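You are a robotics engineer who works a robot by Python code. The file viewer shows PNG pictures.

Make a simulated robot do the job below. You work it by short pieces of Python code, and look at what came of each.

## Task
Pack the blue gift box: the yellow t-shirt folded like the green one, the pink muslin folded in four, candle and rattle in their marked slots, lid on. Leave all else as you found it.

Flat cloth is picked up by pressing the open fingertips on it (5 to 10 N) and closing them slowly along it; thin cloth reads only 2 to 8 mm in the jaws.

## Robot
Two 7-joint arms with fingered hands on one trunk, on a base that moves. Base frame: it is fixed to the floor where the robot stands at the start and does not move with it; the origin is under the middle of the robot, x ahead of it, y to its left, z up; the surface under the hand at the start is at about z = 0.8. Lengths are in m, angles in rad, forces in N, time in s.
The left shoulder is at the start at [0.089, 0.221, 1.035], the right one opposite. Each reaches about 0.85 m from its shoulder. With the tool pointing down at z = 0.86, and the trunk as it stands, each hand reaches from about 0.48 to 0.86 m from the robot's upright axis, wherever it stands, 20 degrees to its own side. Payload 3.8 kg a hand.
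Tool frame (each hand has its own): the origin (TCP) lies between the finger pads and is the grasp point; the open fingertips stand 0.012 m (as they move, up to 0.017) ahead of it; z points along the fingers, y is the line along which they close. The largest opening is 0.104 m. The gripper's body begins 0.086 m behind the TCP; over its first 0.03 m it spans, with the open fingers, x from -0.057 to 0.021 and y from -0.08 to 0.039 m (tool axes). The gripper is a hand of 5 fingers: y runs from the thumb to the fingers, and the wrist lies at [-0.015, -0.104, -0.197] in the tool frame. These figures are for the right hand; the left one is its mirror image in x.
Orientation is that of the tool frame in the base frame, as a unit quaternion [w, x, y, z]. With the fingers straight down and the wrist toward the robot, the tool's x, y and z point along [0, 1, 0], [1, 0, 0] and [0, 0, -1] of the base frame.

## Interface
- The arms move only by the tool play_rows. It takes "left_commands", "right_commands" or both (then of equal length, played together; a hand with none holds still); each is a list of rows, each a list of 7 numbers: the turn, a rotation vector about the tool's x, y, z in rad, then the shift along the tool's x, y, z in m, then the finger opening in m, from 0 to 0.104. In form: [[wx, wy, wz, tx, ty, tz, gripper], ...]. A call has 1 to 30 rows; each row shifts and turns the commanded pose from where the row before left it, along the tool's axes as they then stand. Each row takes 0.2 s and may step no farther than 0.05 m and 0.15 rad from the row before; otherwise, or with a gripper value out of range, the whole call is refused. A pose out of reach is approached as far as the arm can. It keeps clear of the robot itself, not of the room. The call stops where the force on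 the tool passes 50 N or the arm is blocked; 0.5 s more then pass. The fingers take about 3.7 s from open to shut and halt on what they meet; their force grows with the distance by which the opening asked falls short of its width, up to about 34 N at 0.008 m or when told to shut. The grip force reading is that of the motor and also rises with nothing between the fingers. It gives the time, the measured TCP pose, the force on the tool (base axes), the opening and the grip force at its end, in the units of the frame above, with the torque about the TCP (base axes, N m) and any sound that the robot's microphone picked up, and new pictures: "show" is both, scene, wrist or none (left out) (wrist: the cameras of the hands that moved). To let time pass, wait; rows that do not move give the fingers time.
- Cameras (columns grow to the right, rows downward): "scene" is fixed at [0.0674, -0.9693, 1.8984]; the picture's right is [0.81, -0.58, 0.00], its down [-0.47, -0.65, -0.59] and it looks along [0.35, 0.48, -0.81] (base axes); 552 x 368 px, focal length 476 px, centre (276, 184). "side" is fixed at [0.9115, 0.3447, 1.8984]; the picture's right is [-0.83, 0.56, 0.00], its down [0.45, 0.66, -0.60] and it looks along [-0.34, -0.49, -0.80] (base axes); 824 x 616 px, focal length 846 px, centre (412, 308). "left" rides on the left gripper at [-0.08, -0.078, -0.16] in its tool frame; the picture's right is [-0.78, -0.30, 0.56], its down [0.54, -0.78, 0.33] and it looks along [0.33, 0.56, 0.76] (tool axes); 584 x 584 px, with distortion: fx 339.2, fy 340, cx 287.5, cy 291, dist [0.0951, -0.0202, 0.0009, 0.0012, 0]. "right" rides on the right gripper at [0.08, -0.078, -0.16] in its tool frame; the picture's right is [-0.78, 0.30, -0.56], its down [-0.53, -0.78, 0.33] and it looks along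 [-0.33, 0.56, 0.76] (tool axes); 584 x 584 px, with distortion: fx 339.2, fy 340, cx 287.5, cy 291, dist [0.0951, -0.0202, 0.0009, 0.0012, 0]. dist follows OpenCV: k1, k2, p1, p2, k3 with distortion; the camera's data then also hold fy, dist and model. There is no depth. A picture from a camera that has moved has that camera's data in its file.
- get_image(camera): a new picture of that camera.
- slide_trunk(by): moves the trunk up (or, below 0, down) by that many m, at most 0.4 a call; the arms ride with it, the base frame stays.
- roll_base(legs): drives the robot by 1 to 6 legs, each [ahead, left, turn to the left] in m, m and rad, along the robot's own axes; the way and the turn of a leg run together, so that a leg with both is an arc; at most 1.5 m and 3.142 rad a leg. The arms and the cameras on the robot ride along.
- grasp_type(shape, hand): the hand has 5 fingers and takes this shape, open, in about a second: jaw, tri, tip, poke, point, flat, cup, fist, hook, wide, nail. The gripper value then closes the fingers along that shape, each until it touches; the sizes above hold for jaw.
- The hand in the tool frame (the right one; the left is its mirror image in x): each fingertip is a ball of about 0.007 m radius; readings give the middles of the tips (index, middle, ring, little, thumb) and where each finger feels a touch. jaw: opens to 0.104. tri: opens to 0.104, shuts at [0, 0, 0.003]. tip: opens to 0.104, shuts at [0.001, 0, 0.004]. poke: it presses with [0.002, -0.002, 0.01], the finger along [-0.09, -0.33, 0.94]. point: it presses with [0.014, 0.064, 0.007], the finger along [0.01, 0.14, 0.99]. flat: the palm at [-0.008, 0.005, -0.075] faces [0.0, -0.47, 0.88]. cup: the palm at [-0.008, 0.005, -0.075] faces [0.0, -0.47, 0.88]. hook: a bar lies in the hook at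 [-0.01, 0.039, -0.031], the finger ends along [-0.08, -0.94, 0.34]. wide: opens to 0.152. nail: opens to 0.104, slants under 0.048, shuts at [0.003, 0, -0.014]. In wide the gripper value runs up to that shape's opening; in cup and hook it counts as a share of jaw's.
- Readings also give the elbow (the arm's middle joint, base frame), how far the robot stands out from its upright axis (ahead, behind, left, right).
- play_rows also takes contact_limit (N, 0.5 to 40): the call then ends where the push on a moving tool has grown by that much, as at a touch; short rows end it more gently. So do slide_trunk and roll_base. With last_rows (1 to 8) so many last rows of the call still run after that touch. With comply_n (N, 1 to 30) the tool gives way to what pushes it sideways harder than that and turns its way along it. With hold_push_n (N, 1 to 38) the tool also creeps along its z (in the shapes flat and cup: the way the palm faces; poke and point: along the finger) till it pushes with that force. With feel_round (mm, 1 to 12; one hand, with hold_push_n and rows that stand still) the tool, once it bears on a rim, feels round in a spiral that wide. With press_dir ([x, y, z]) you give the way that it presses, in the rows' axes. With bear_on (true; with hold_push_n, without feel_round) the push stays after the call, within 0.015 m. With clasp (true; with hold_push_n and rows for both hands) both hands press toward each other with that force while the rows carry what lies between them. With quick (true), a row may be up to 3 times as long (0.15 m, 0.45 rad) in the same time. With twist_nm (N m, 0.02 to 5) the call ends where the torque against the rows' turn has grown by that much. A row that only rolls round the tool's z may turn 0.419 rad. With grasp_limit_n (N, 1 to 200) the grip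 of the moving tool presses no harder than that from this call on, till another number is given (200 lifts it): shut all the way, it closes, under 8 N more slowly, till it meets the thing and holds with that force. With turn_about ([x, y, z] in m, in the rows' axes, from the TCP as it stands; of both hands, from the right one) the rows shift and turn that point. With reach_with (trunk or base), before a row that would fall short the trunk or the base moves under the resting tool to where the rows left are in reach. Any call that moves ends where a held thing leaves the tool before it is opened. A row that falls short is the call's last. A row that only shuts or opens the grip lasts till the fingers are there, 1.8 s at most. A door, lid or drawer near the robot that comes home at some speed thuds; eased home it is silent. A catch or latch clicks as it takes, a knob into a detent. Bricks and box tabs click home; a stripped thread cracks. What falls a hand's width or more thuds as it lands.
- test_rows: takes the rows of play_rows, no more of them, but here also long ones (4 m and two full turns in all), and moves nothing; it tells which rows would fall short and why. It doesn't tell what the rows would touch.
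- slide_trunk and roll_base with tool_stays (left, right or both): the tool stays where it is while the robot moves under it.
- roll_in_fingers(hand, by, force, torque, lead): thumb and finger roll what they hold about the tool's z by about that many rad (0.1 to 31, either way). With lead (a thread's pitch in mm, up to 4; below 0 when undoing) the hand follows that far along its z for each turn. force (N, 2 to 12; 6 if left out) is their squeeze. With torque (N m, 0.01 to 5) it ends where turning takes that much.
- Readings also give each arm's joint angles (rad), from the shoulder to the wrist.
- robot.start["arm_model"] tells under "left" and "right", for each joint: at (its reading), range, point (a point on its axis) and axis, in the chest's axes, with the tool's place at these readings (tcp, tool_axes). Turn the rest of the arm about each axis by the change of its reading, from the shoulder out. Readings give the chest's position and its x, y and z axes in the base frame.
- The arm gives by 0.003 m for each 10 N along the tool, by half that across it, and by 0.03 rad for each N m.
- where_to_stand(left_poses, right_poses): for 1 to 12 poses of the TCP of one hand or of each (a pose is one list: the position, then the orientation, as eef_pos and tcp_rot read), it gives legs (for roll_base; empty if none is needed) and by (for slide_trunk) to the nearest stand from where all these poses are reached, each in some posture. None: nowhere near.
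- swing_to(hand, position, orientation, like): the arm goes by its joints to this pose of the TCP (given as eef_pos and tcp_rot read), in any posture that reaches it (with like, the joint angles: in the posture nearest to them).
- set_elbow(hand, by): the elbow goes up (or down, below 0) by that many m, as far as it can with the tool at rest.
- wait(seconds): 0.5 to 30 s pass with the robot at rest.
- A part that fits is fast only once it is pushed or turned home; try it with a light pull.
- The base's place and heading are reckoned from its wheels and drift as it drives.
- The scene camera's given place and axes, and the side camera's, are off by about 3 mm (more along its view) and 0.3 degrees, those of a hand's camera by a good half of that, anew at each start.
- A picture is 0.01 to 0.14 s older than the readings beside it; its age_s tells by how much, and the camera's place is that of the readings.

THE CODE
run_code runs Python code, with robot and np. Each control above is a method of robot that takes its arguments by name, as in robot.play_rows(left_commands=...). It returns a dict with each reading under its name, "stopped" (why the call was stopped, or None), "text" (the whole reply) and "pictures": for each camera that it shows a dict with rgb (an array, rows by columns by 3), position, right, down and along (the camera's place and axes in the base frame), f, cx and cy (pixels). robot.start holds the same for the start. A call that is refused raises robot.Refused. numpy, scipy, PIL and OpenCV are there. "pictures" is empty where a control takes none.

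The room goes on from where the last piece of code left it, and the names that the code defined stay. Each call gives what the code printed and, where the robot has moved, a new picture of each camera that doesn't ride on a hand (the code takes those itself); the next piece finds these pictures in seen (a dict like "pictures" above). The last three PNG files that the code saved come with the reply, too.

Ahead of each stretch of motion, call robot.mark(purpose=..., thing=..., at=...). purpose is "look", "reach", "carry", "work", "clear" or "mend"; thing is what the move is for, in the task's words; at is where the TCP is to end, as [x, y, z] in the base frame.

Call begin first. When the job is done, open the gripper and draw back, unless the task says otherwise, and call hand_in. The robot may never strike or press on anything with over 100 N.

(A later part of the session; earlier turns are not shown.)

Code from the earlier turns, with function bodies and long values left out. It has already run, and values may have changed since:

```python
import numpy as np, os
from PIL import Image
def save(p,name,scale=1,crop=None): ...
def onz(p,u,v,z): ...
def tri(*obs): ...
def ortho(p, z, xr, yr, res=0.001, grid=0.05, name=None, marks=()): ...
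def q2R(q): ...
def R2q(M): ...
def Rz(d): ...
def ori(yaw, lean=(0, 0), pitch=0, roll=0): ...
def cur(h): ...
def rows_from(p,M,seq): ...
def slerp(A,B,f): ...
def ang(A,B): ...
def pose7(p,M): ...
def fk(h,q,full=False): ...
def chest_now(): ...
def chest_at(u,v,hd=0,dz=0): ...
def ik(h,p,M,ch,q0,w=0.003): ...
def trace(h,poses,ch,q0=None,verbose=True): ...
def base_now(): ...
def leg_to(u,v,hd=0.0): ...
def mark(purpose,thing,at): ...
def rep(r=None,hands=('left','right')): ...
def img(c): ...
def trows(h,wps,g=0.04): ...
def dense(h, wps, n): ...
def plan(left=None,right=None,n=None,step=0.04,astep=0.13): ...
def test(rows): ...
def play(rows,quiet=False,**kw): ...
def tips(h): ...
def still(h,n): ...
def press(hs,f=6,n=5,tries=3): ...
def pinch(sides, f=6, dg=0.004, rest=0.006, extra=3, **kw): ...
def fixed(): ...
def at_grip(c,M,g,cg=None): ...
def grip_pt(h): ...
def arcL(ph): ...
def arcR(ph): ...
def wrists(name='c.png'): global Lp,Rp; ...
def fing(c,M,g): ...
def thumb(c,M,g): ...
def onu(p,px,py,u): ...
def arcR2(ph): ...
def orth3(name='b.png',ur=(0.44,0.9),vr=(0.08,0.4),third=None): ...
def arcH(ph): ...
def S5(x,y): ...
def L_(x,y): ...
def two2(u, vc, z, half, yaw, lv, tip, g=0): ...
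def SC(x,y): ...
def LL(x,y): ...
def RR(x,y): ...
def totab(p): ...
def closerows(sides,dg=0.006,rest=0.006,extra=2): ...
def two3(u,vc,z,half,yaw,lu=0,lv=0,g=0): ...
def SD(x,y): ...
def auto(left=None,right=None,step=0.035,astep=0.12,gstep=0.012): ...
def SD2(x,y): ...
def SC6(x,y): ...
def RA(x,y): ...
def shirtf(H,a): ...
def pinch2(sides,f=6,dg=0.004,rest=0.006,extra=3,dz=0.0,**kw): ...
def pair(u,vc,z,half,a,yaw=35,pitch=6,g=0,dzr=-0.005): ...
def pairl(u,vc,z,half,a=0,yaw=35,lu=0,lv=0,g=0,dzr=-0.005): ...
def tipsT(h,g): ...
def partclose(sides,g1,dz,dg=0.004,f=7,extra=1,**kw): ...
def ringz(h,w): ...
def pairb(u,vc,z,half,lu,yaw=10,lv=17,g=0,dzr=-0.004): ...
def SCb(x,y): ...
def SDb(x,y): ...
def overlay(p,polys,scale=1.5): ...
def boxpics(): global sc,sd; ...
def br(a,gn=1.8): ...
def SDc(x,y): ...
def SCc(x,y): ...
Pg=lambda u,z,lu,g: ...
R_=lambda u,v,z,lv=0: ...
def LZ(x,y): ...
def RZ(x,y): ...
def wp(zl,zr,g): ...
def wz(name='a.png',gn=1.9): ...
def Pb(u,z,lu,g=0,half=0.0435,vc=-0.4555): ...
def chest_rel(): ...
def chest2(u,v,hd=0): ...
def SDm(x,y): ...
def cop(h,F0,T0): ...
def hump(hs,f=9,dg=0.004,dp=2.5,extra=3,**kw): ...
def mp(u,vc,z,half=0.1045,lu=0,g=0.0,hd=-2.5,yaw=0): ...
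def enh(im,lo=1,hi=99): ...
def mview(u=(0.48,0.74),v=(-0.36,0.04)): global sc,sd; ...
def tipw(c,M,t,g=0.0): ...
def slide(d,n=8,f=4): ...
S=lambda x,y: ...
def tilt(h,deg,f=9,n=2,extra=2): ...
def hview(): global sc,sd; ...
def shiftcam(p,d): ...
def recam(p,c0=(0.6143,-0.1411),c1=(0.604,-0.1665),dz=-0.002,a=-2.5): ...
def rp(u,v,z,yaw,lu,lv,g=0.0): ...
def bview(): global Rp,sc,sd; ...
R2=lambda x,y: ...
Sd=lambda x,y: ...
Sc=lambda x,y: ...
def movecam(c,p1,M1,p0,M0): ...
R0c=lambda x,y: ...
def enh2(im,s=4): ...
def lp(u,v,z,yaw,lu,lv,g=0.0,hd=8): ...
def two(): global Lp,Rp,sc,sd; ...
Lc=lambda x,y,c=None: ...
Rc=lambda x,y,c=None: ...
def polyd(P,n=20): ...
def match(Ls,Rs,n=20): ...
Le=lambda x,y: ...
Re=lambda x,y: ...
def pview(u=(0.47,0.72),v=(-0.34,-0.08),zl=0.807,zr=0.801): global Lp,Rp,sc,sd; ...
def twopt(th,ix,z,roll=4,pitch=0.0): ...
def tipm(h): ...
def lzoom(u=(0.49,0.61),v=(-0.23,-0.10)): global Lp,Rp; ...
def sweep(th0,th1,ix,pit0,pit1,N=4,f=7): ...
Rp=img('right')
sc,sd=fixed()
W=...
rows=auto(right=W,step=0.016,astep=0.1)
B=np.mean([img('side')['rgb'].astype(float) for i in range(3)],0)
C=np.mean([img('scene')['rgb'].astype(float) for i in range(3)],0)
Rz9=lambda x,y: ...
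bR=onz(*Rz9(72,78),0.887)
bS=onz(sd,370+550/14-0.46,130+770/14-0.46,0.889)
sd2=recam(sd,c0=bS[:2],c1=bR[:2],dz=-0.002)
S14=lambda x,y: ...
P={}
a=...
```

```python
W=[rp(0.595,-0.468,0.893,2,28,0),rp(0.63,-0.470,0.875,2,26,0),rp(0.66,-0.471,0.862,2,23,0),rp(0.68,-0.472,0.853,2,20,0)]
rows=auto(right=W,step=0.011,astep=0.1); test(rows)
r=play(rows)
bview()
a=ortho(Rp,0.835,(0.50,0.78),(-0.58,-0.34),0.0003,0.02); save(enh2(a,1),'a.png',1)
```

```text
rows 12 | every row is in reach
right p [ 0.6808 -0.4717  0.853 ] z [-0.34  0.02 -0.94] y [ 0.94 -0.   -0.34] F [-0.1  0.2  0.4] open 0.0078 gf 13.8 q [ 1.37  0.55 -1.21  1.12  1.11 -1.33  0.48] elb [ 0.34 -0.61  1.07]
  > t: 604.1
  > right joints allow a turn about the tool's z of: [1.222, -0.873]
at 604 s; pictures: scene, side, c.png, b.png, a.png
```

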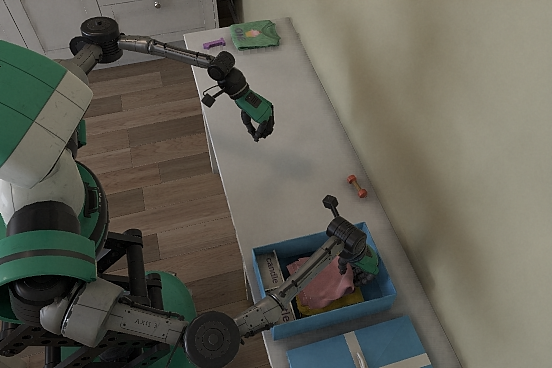

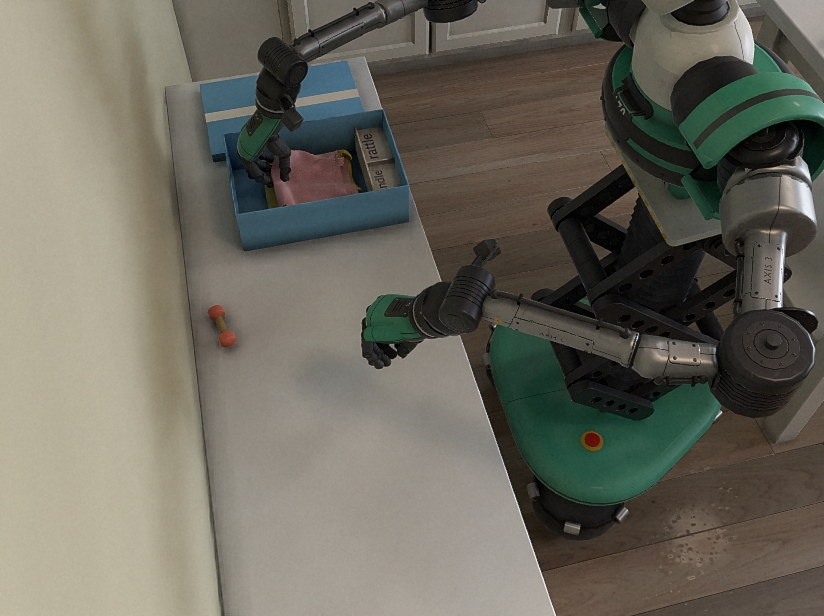

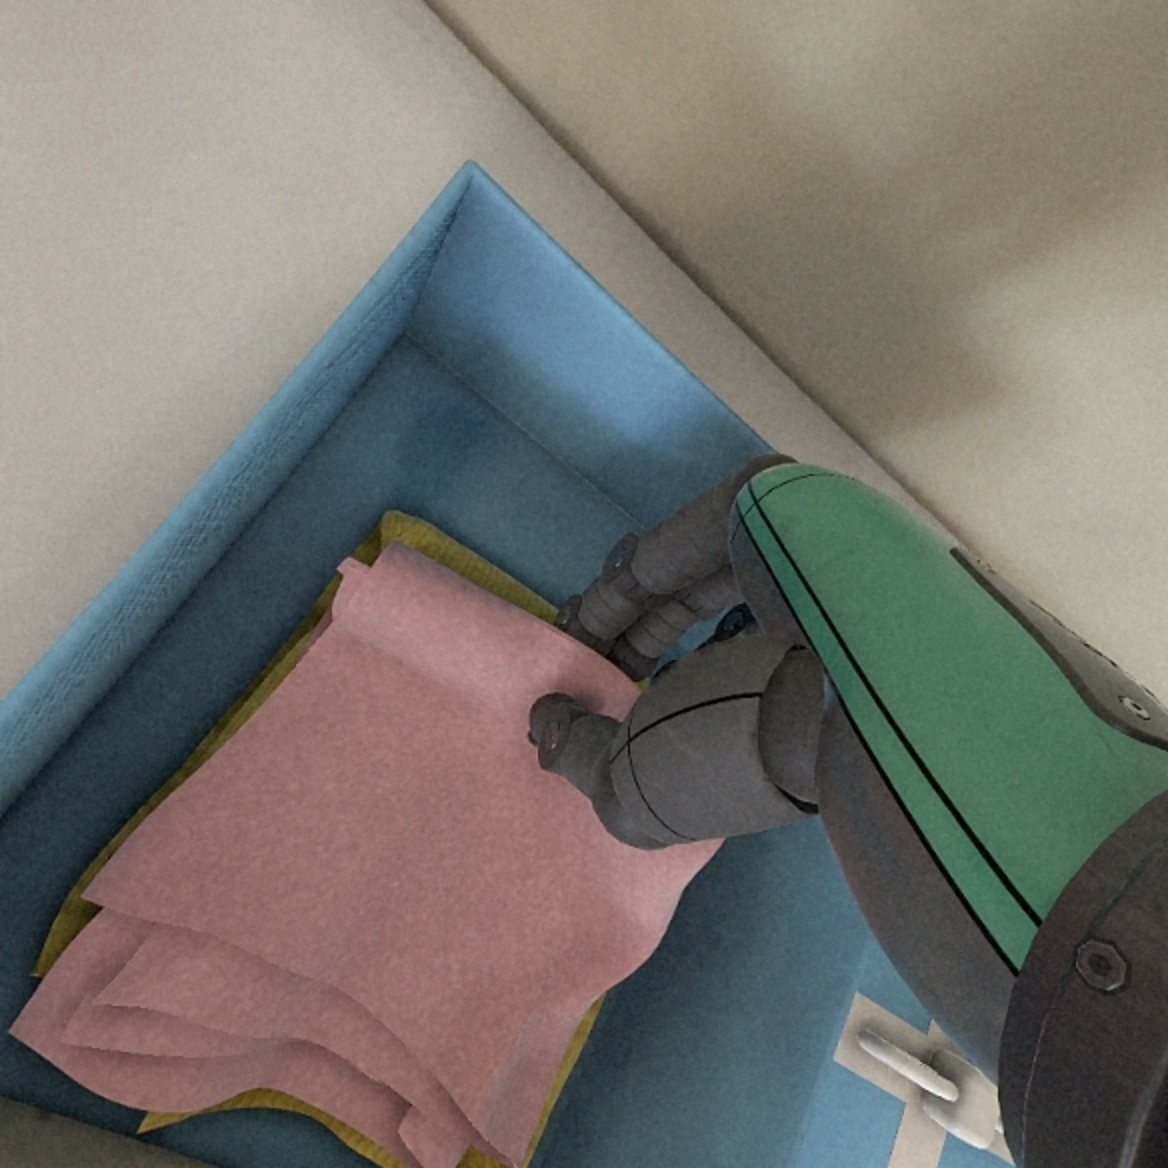

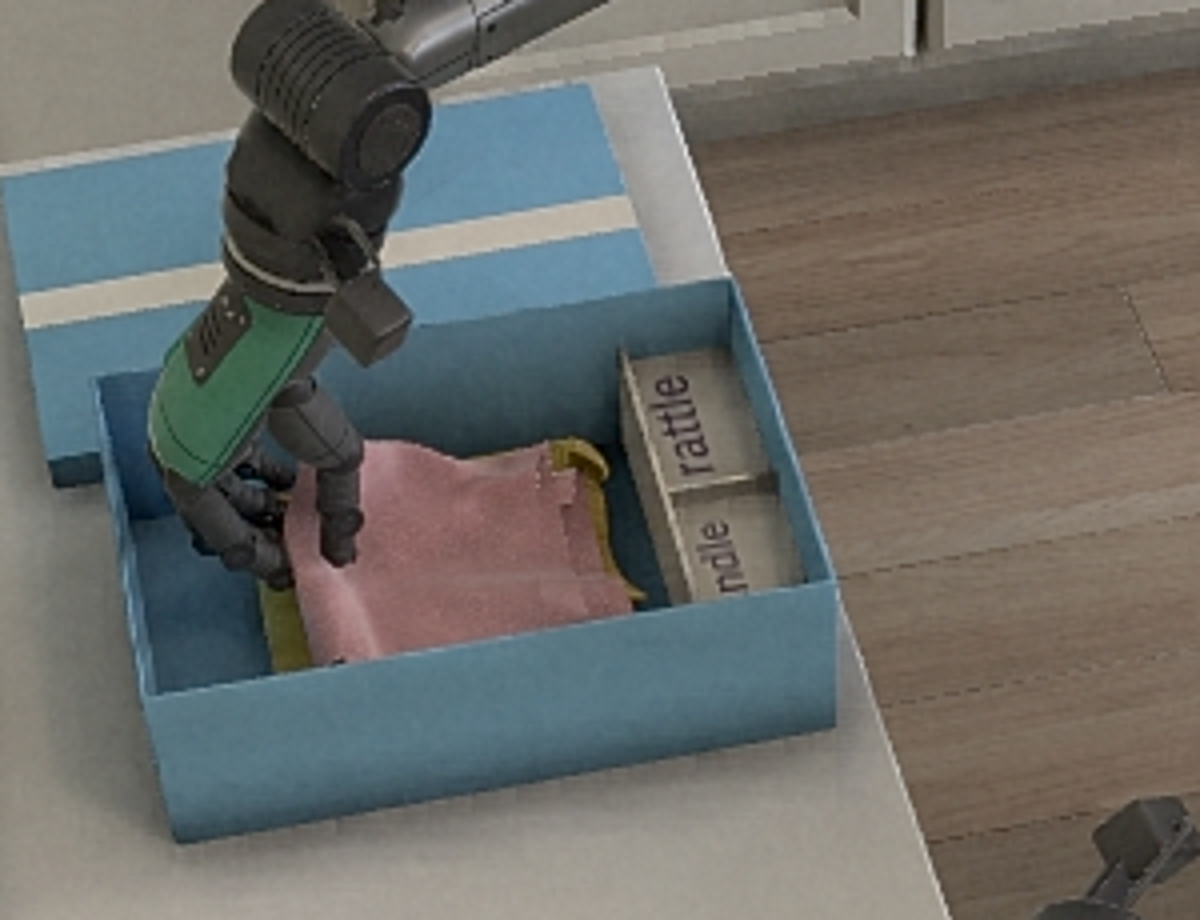

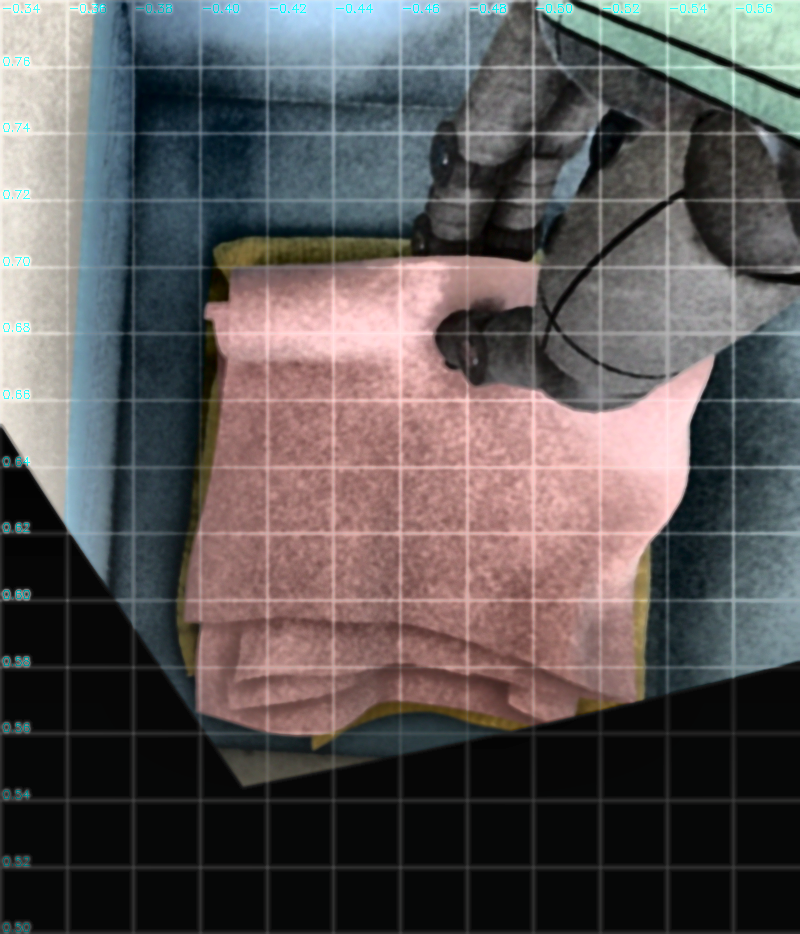

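```python
mark('clear','pink muslin',(0.68,-0.47,0.95))
W=[rp(0.682,-0.472,0.849,2,17,0,0.0),rp(0.683,-0.472,0.849,2,15,0,0.016),rp(0.688,-0.472,0.851,2,10,0,0.03),rp(0.697,-0.472,0.858,2,5,0,0.038),rp(0.699,-0.472,0.885,2,2,0,0.04),rp(0.68,-0.47,0.95,2,0,0,0.04)]
rows=auto(right=W,step=0.016,astep=0.1,gstep=0.007); test(rows)
r=play(rows)
bview()
a=ortho(Rp,0.84,(0.50,0.78),(-0.58,-0.34),0.0003,0.02); save(enh2(a,1),'a.png',1)
```

```text
rows 13 | every row is in reach
right p [ 0.679  -0.4702  0.9507] z [ 0.  0. -1.] y [ 1.   -0.01  0.  ] F [-0.5  0.2  0.6] open 0.0391 gf 0.2 q [ 1.41  0.8  -1.18  1.6   0.94 -1.25  0.74] elb [ 0.31 -0.67  1.1 ]
  > t: 607.2
  > right joints allow a turn about the tool's z of: [1.92, -1.745]
at 607 s; pictures: scene, side, c.png, b.png, a.png
```

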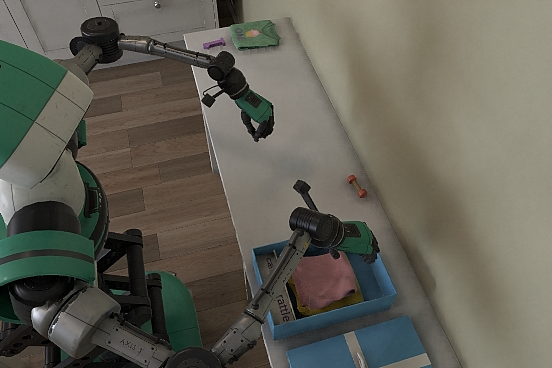

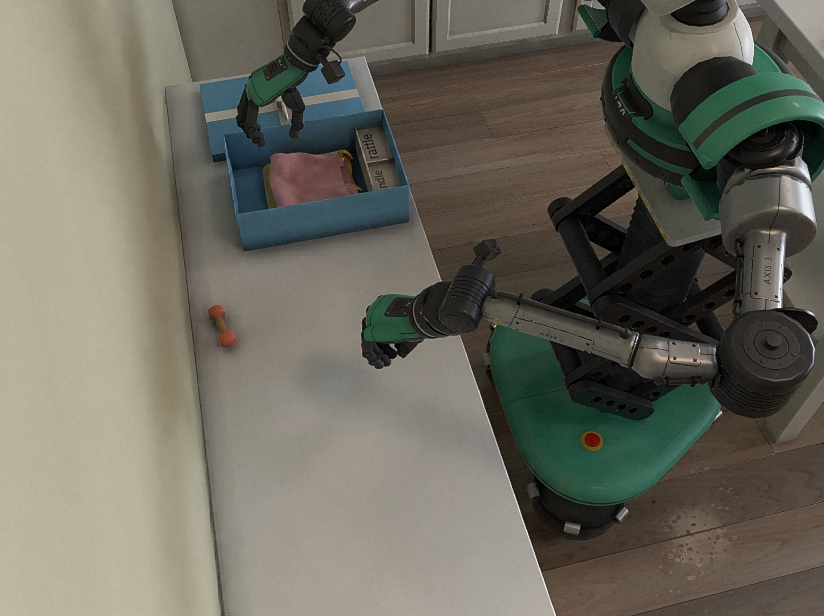

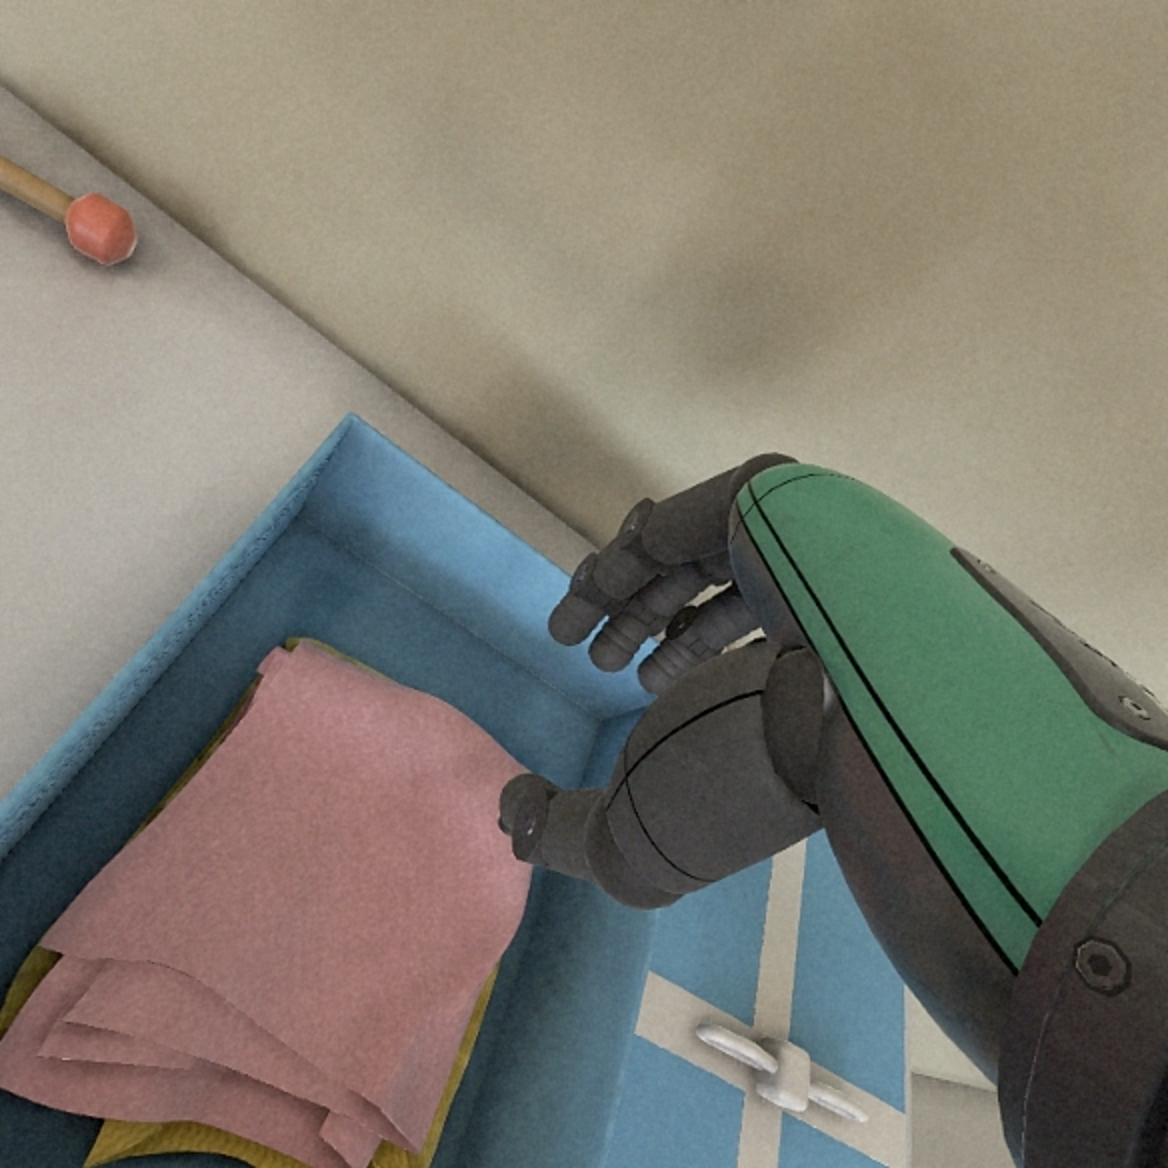

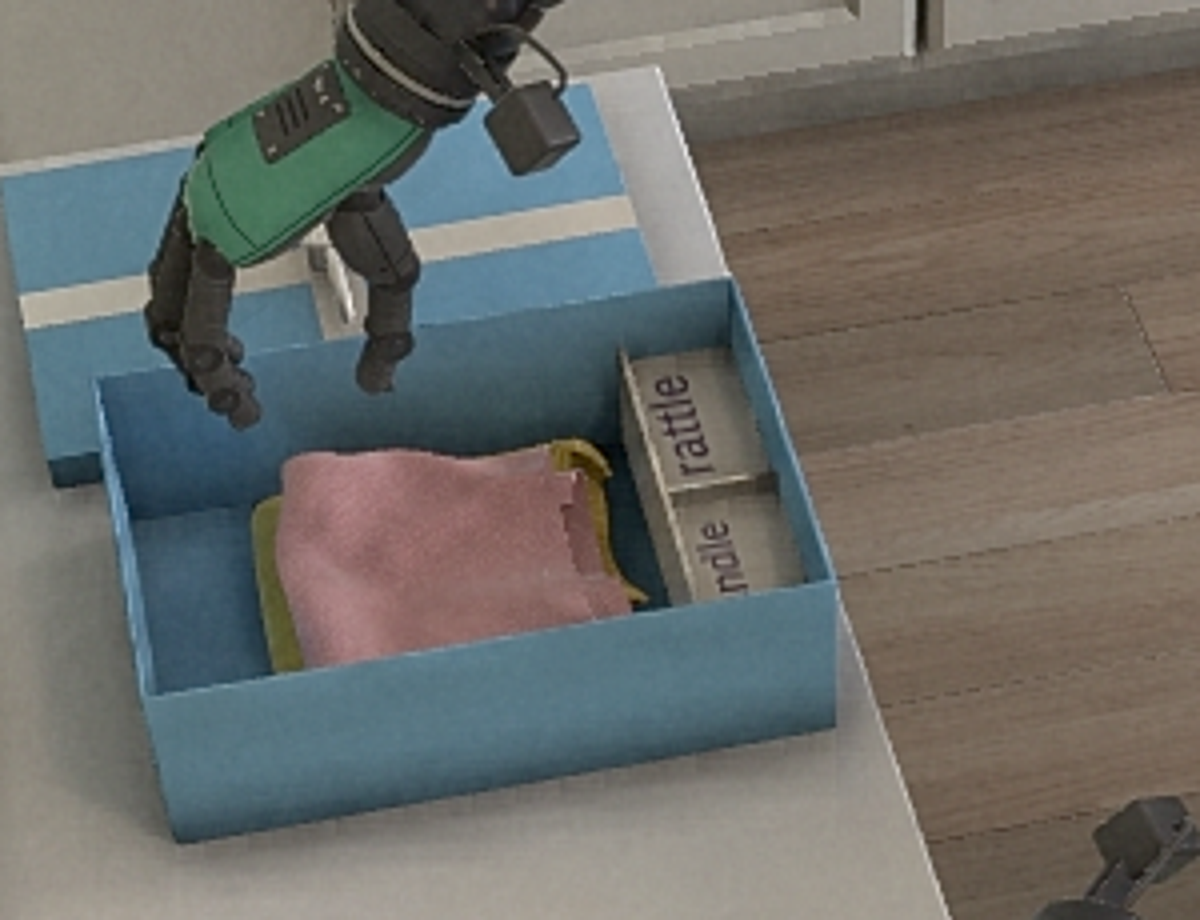

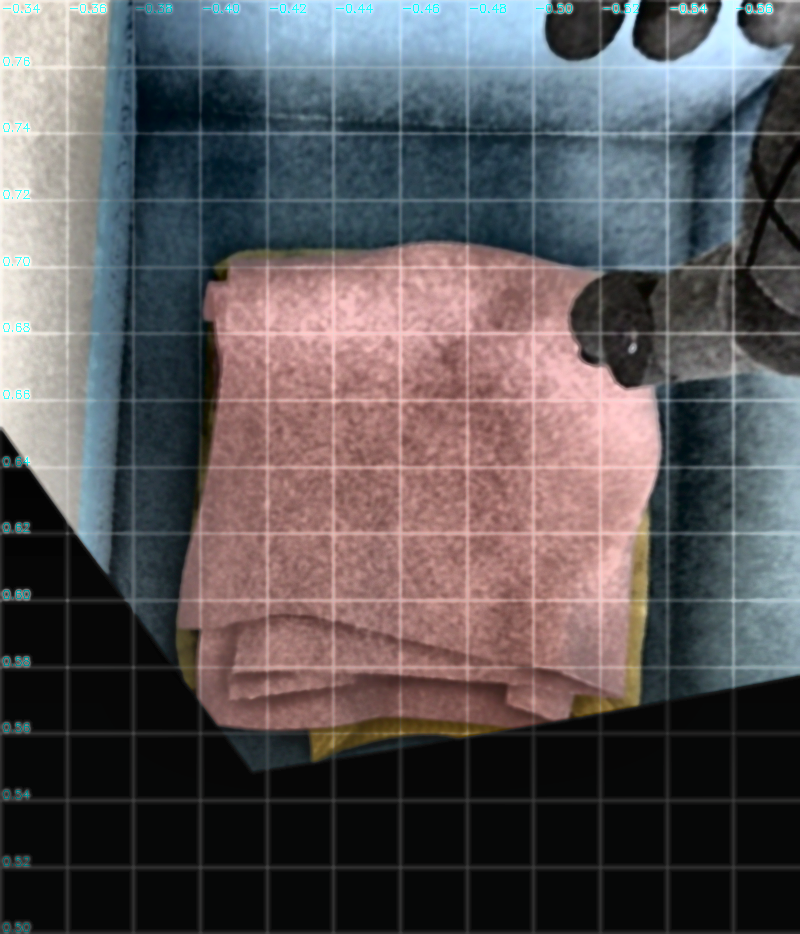

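```python
def avg(c,n=4):
    p=img(c); A=p['rgb'].astype(float)
    for i in range(n-1): A+=img(c)['rgb']
    p['rgb']=(A/n).astype(np.uint8); return p
sd=avg('side'); sc=avg('scene')
save(br(sd['rgb'][100:210,330:440],1.5),'b.png',10)
save(br(sc['rgb'][235:345,240:350],1.7),'a.png',10)
save(br(sc['rgb'][20:70,190:260],1.5),'c.png',16)
```

```text
at 607 s; pictures: b.png, a.png, c.png
```

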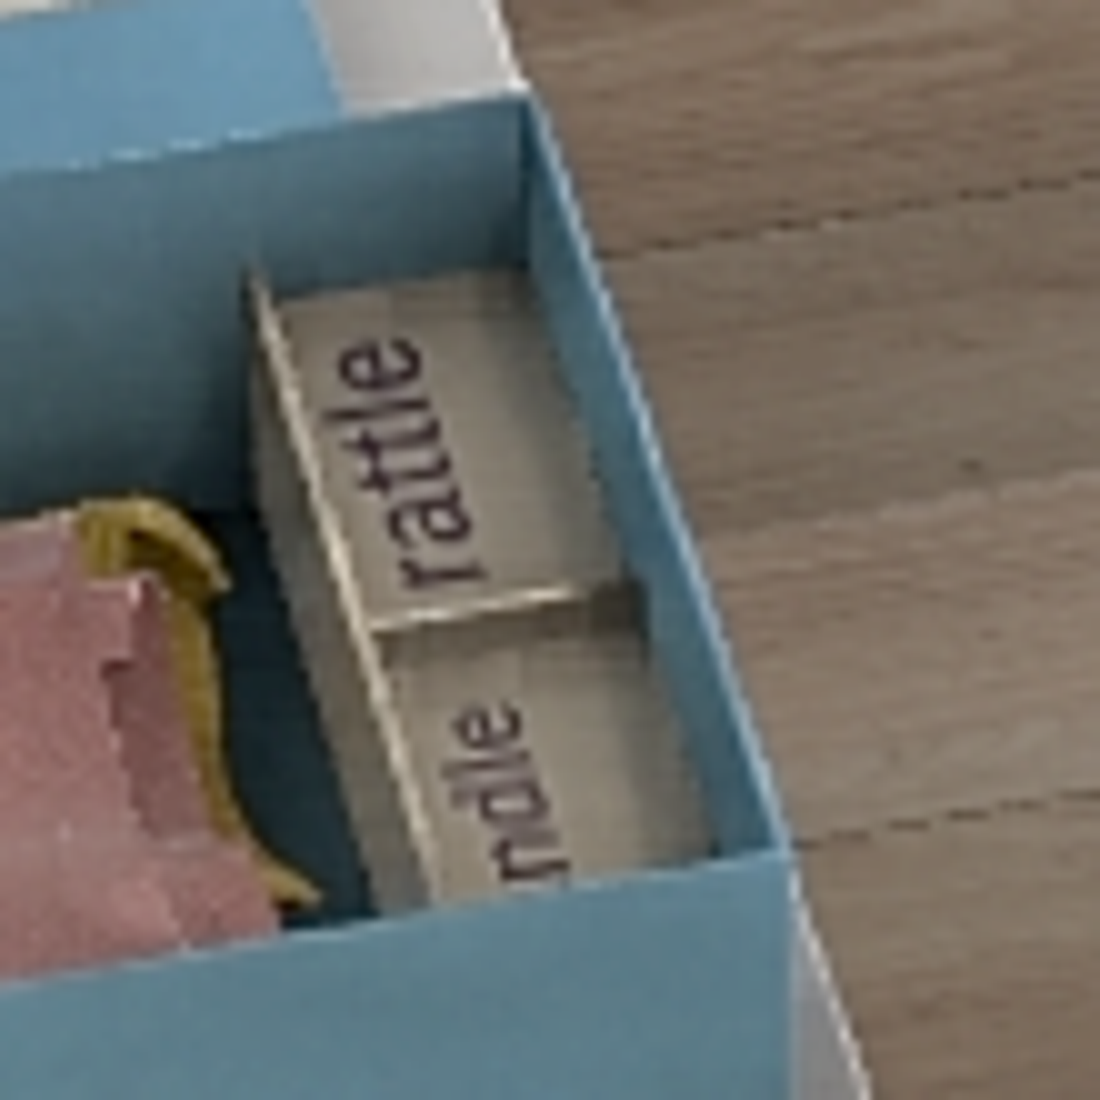

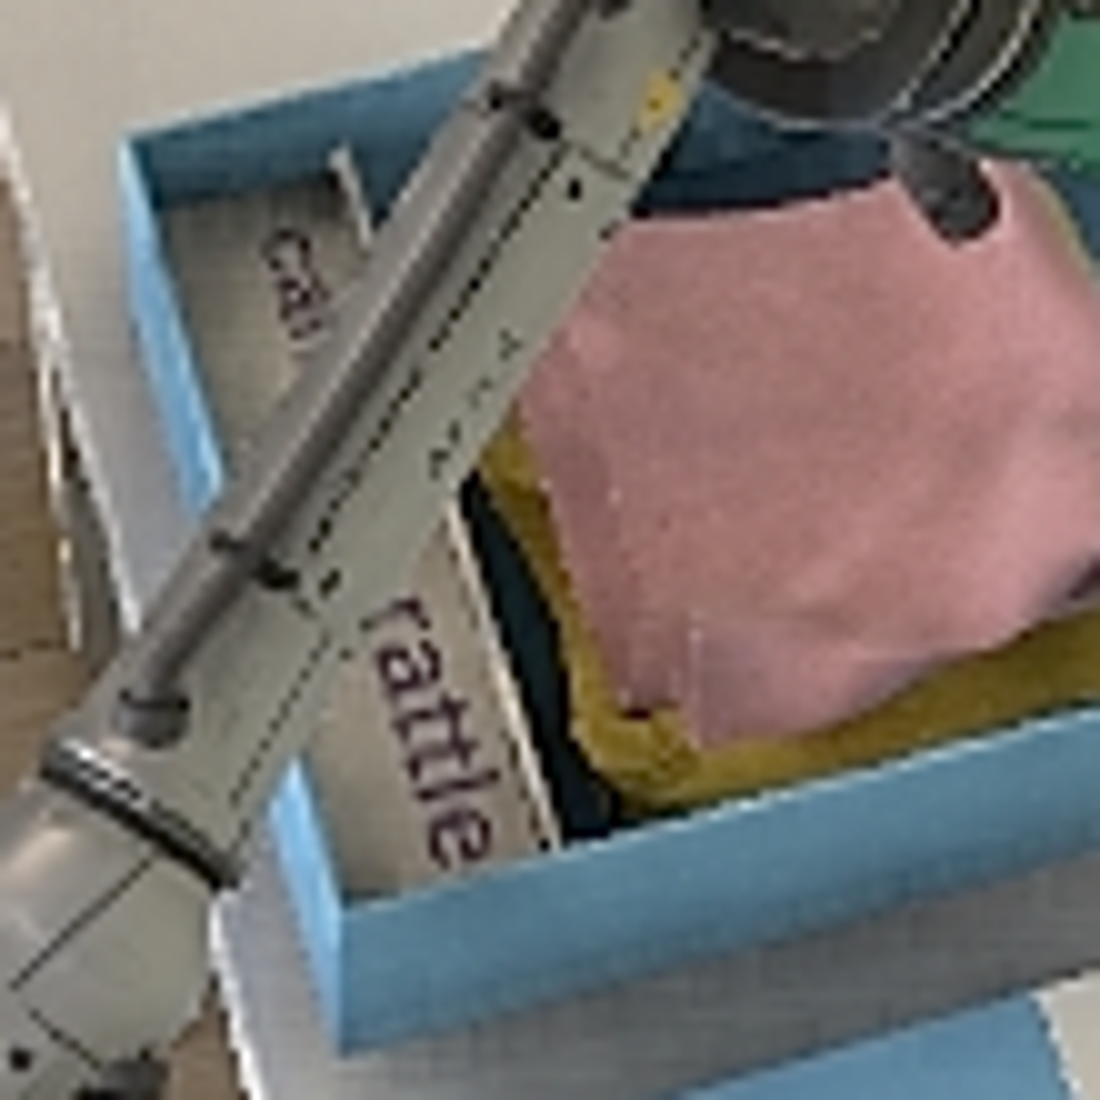

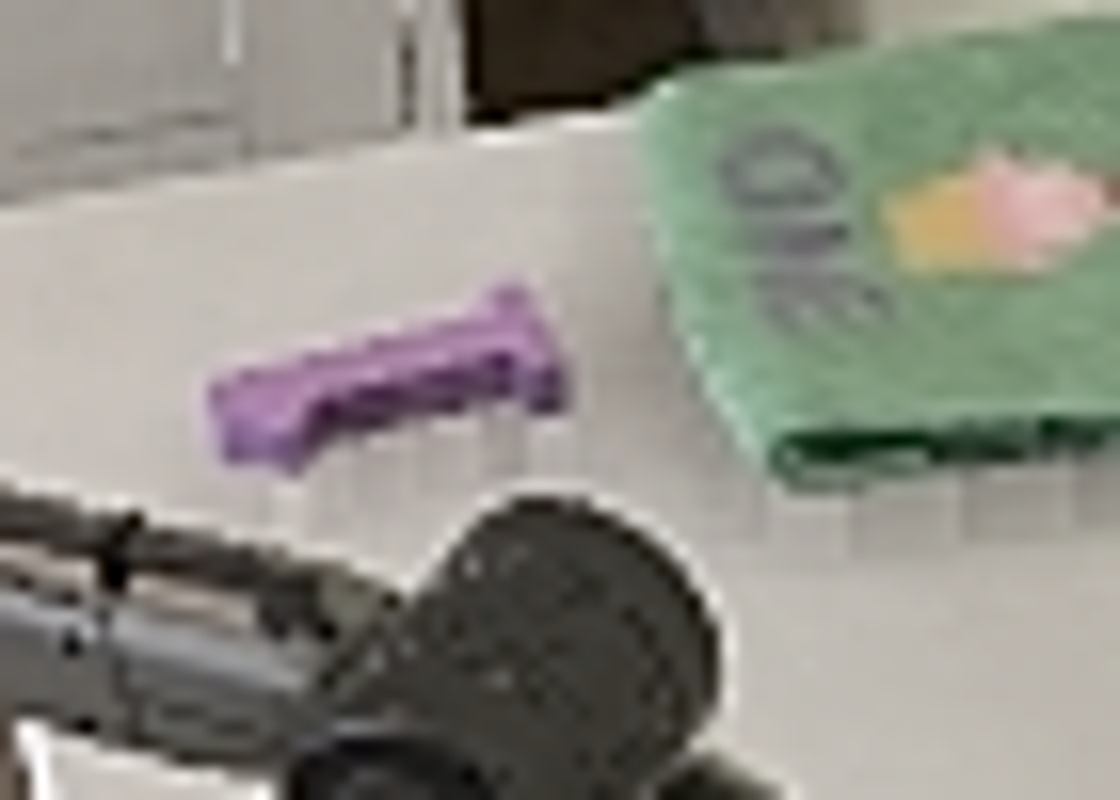

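```python
sc,sd=fixed()
save(sd['rgb'],'a.png',1.5); save(sc['rgb'],'b.png',2)
print(base_now(), cur('left'), cur('right'))
```

```text
(np.float64(0.06342976790158096), np.float64(-0.24811326958458224), np.float64(-0.05118882034913974)) (array([ 0.5985, -0.0346,  0.9147]), array([[ 0.6991,  0.715 ,  0.0022],
       [ 0.715 , -0.6991, -0.0034],
       [-0.0009,  0.0039, -1.    ]])) (array([ 0.679 , -0.4702,  0.9507]), array([[ 0.0146,  0.9999,  0.0028],
       [ 0.9999, -0.0146,  0.0005],
       [ 0.0005,  0.0028, -1.    ]]))
at 607 s; pictures: a.png, b.png
```

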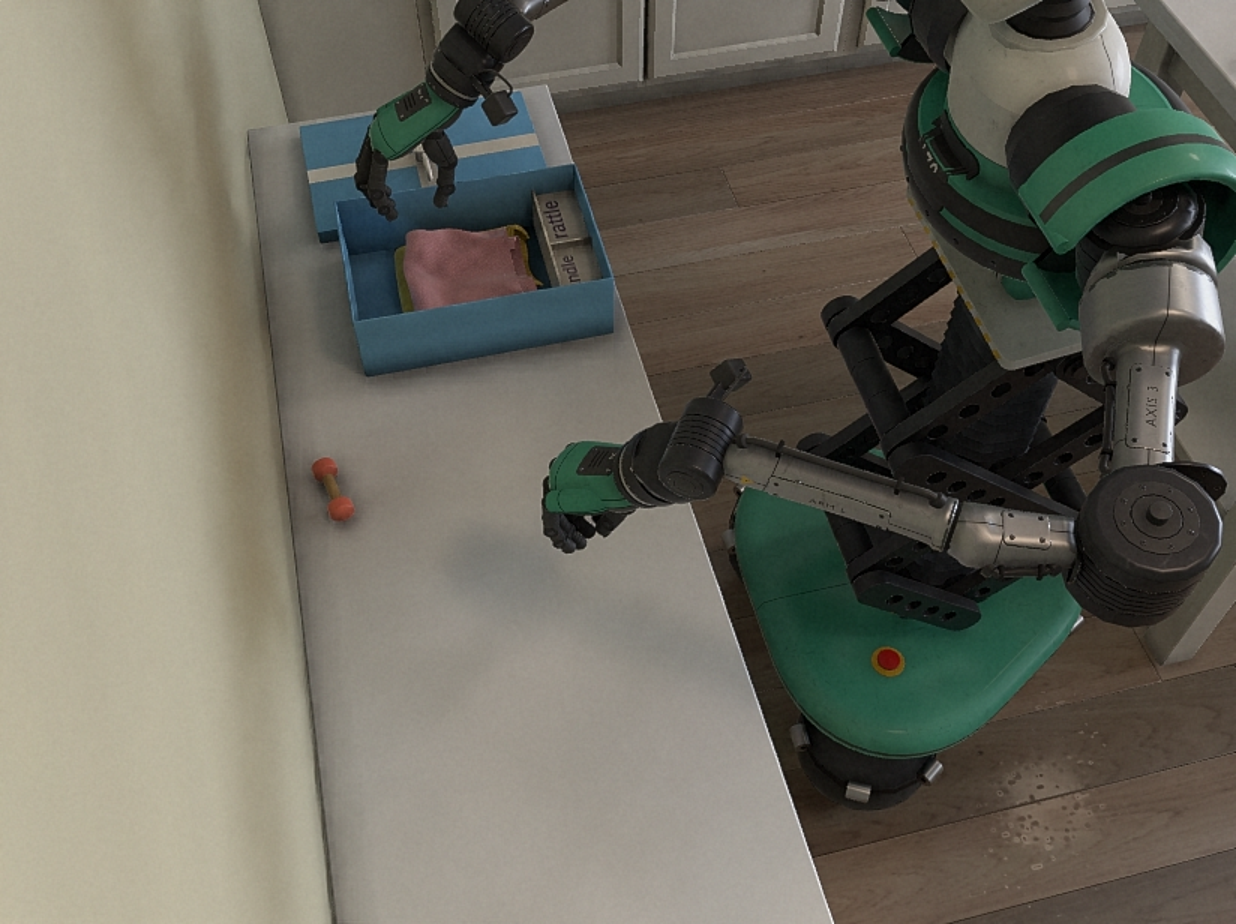

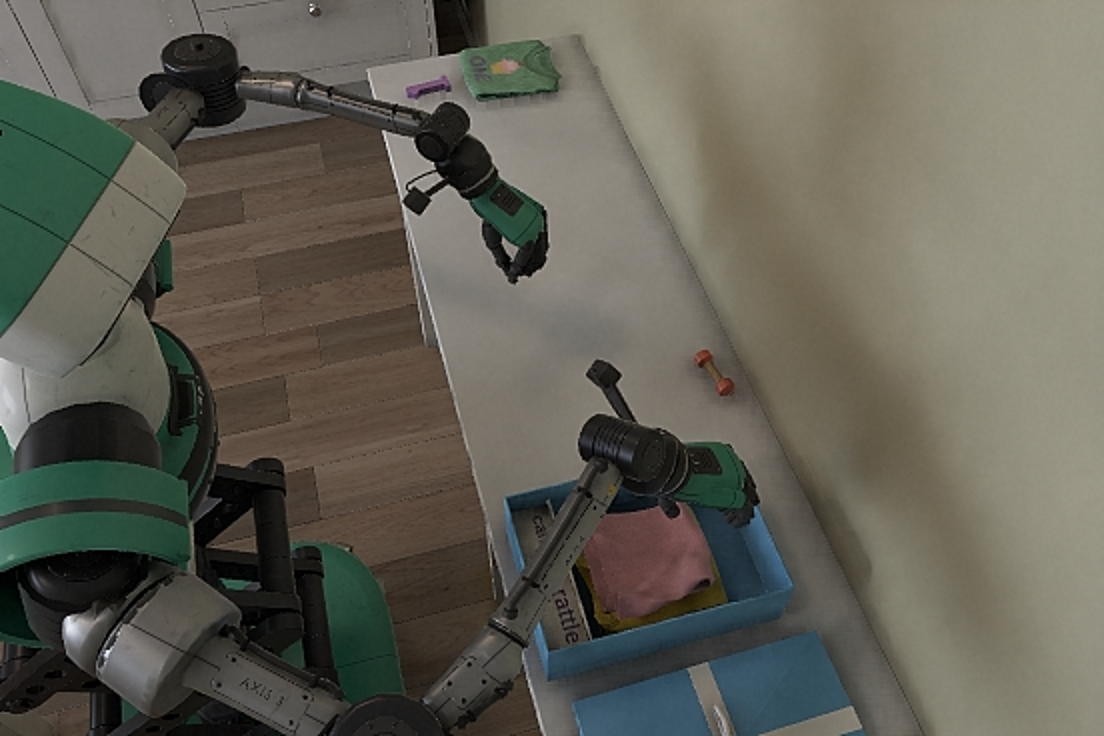

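```python
sdA=avg('side',8); scA=avg('scene',8)
save(br(sdA['rgb'][100:230,320:450],1.5),'a.png',9)
save(br(scA['rgb'][235:345,240:350],1.9),'b.png',10)
save(br(scA['rgb'][15:65,190:290],1.6),'c.png',13)
```

```text
at 607 s; pictures: a.png, b.png, c.png
```

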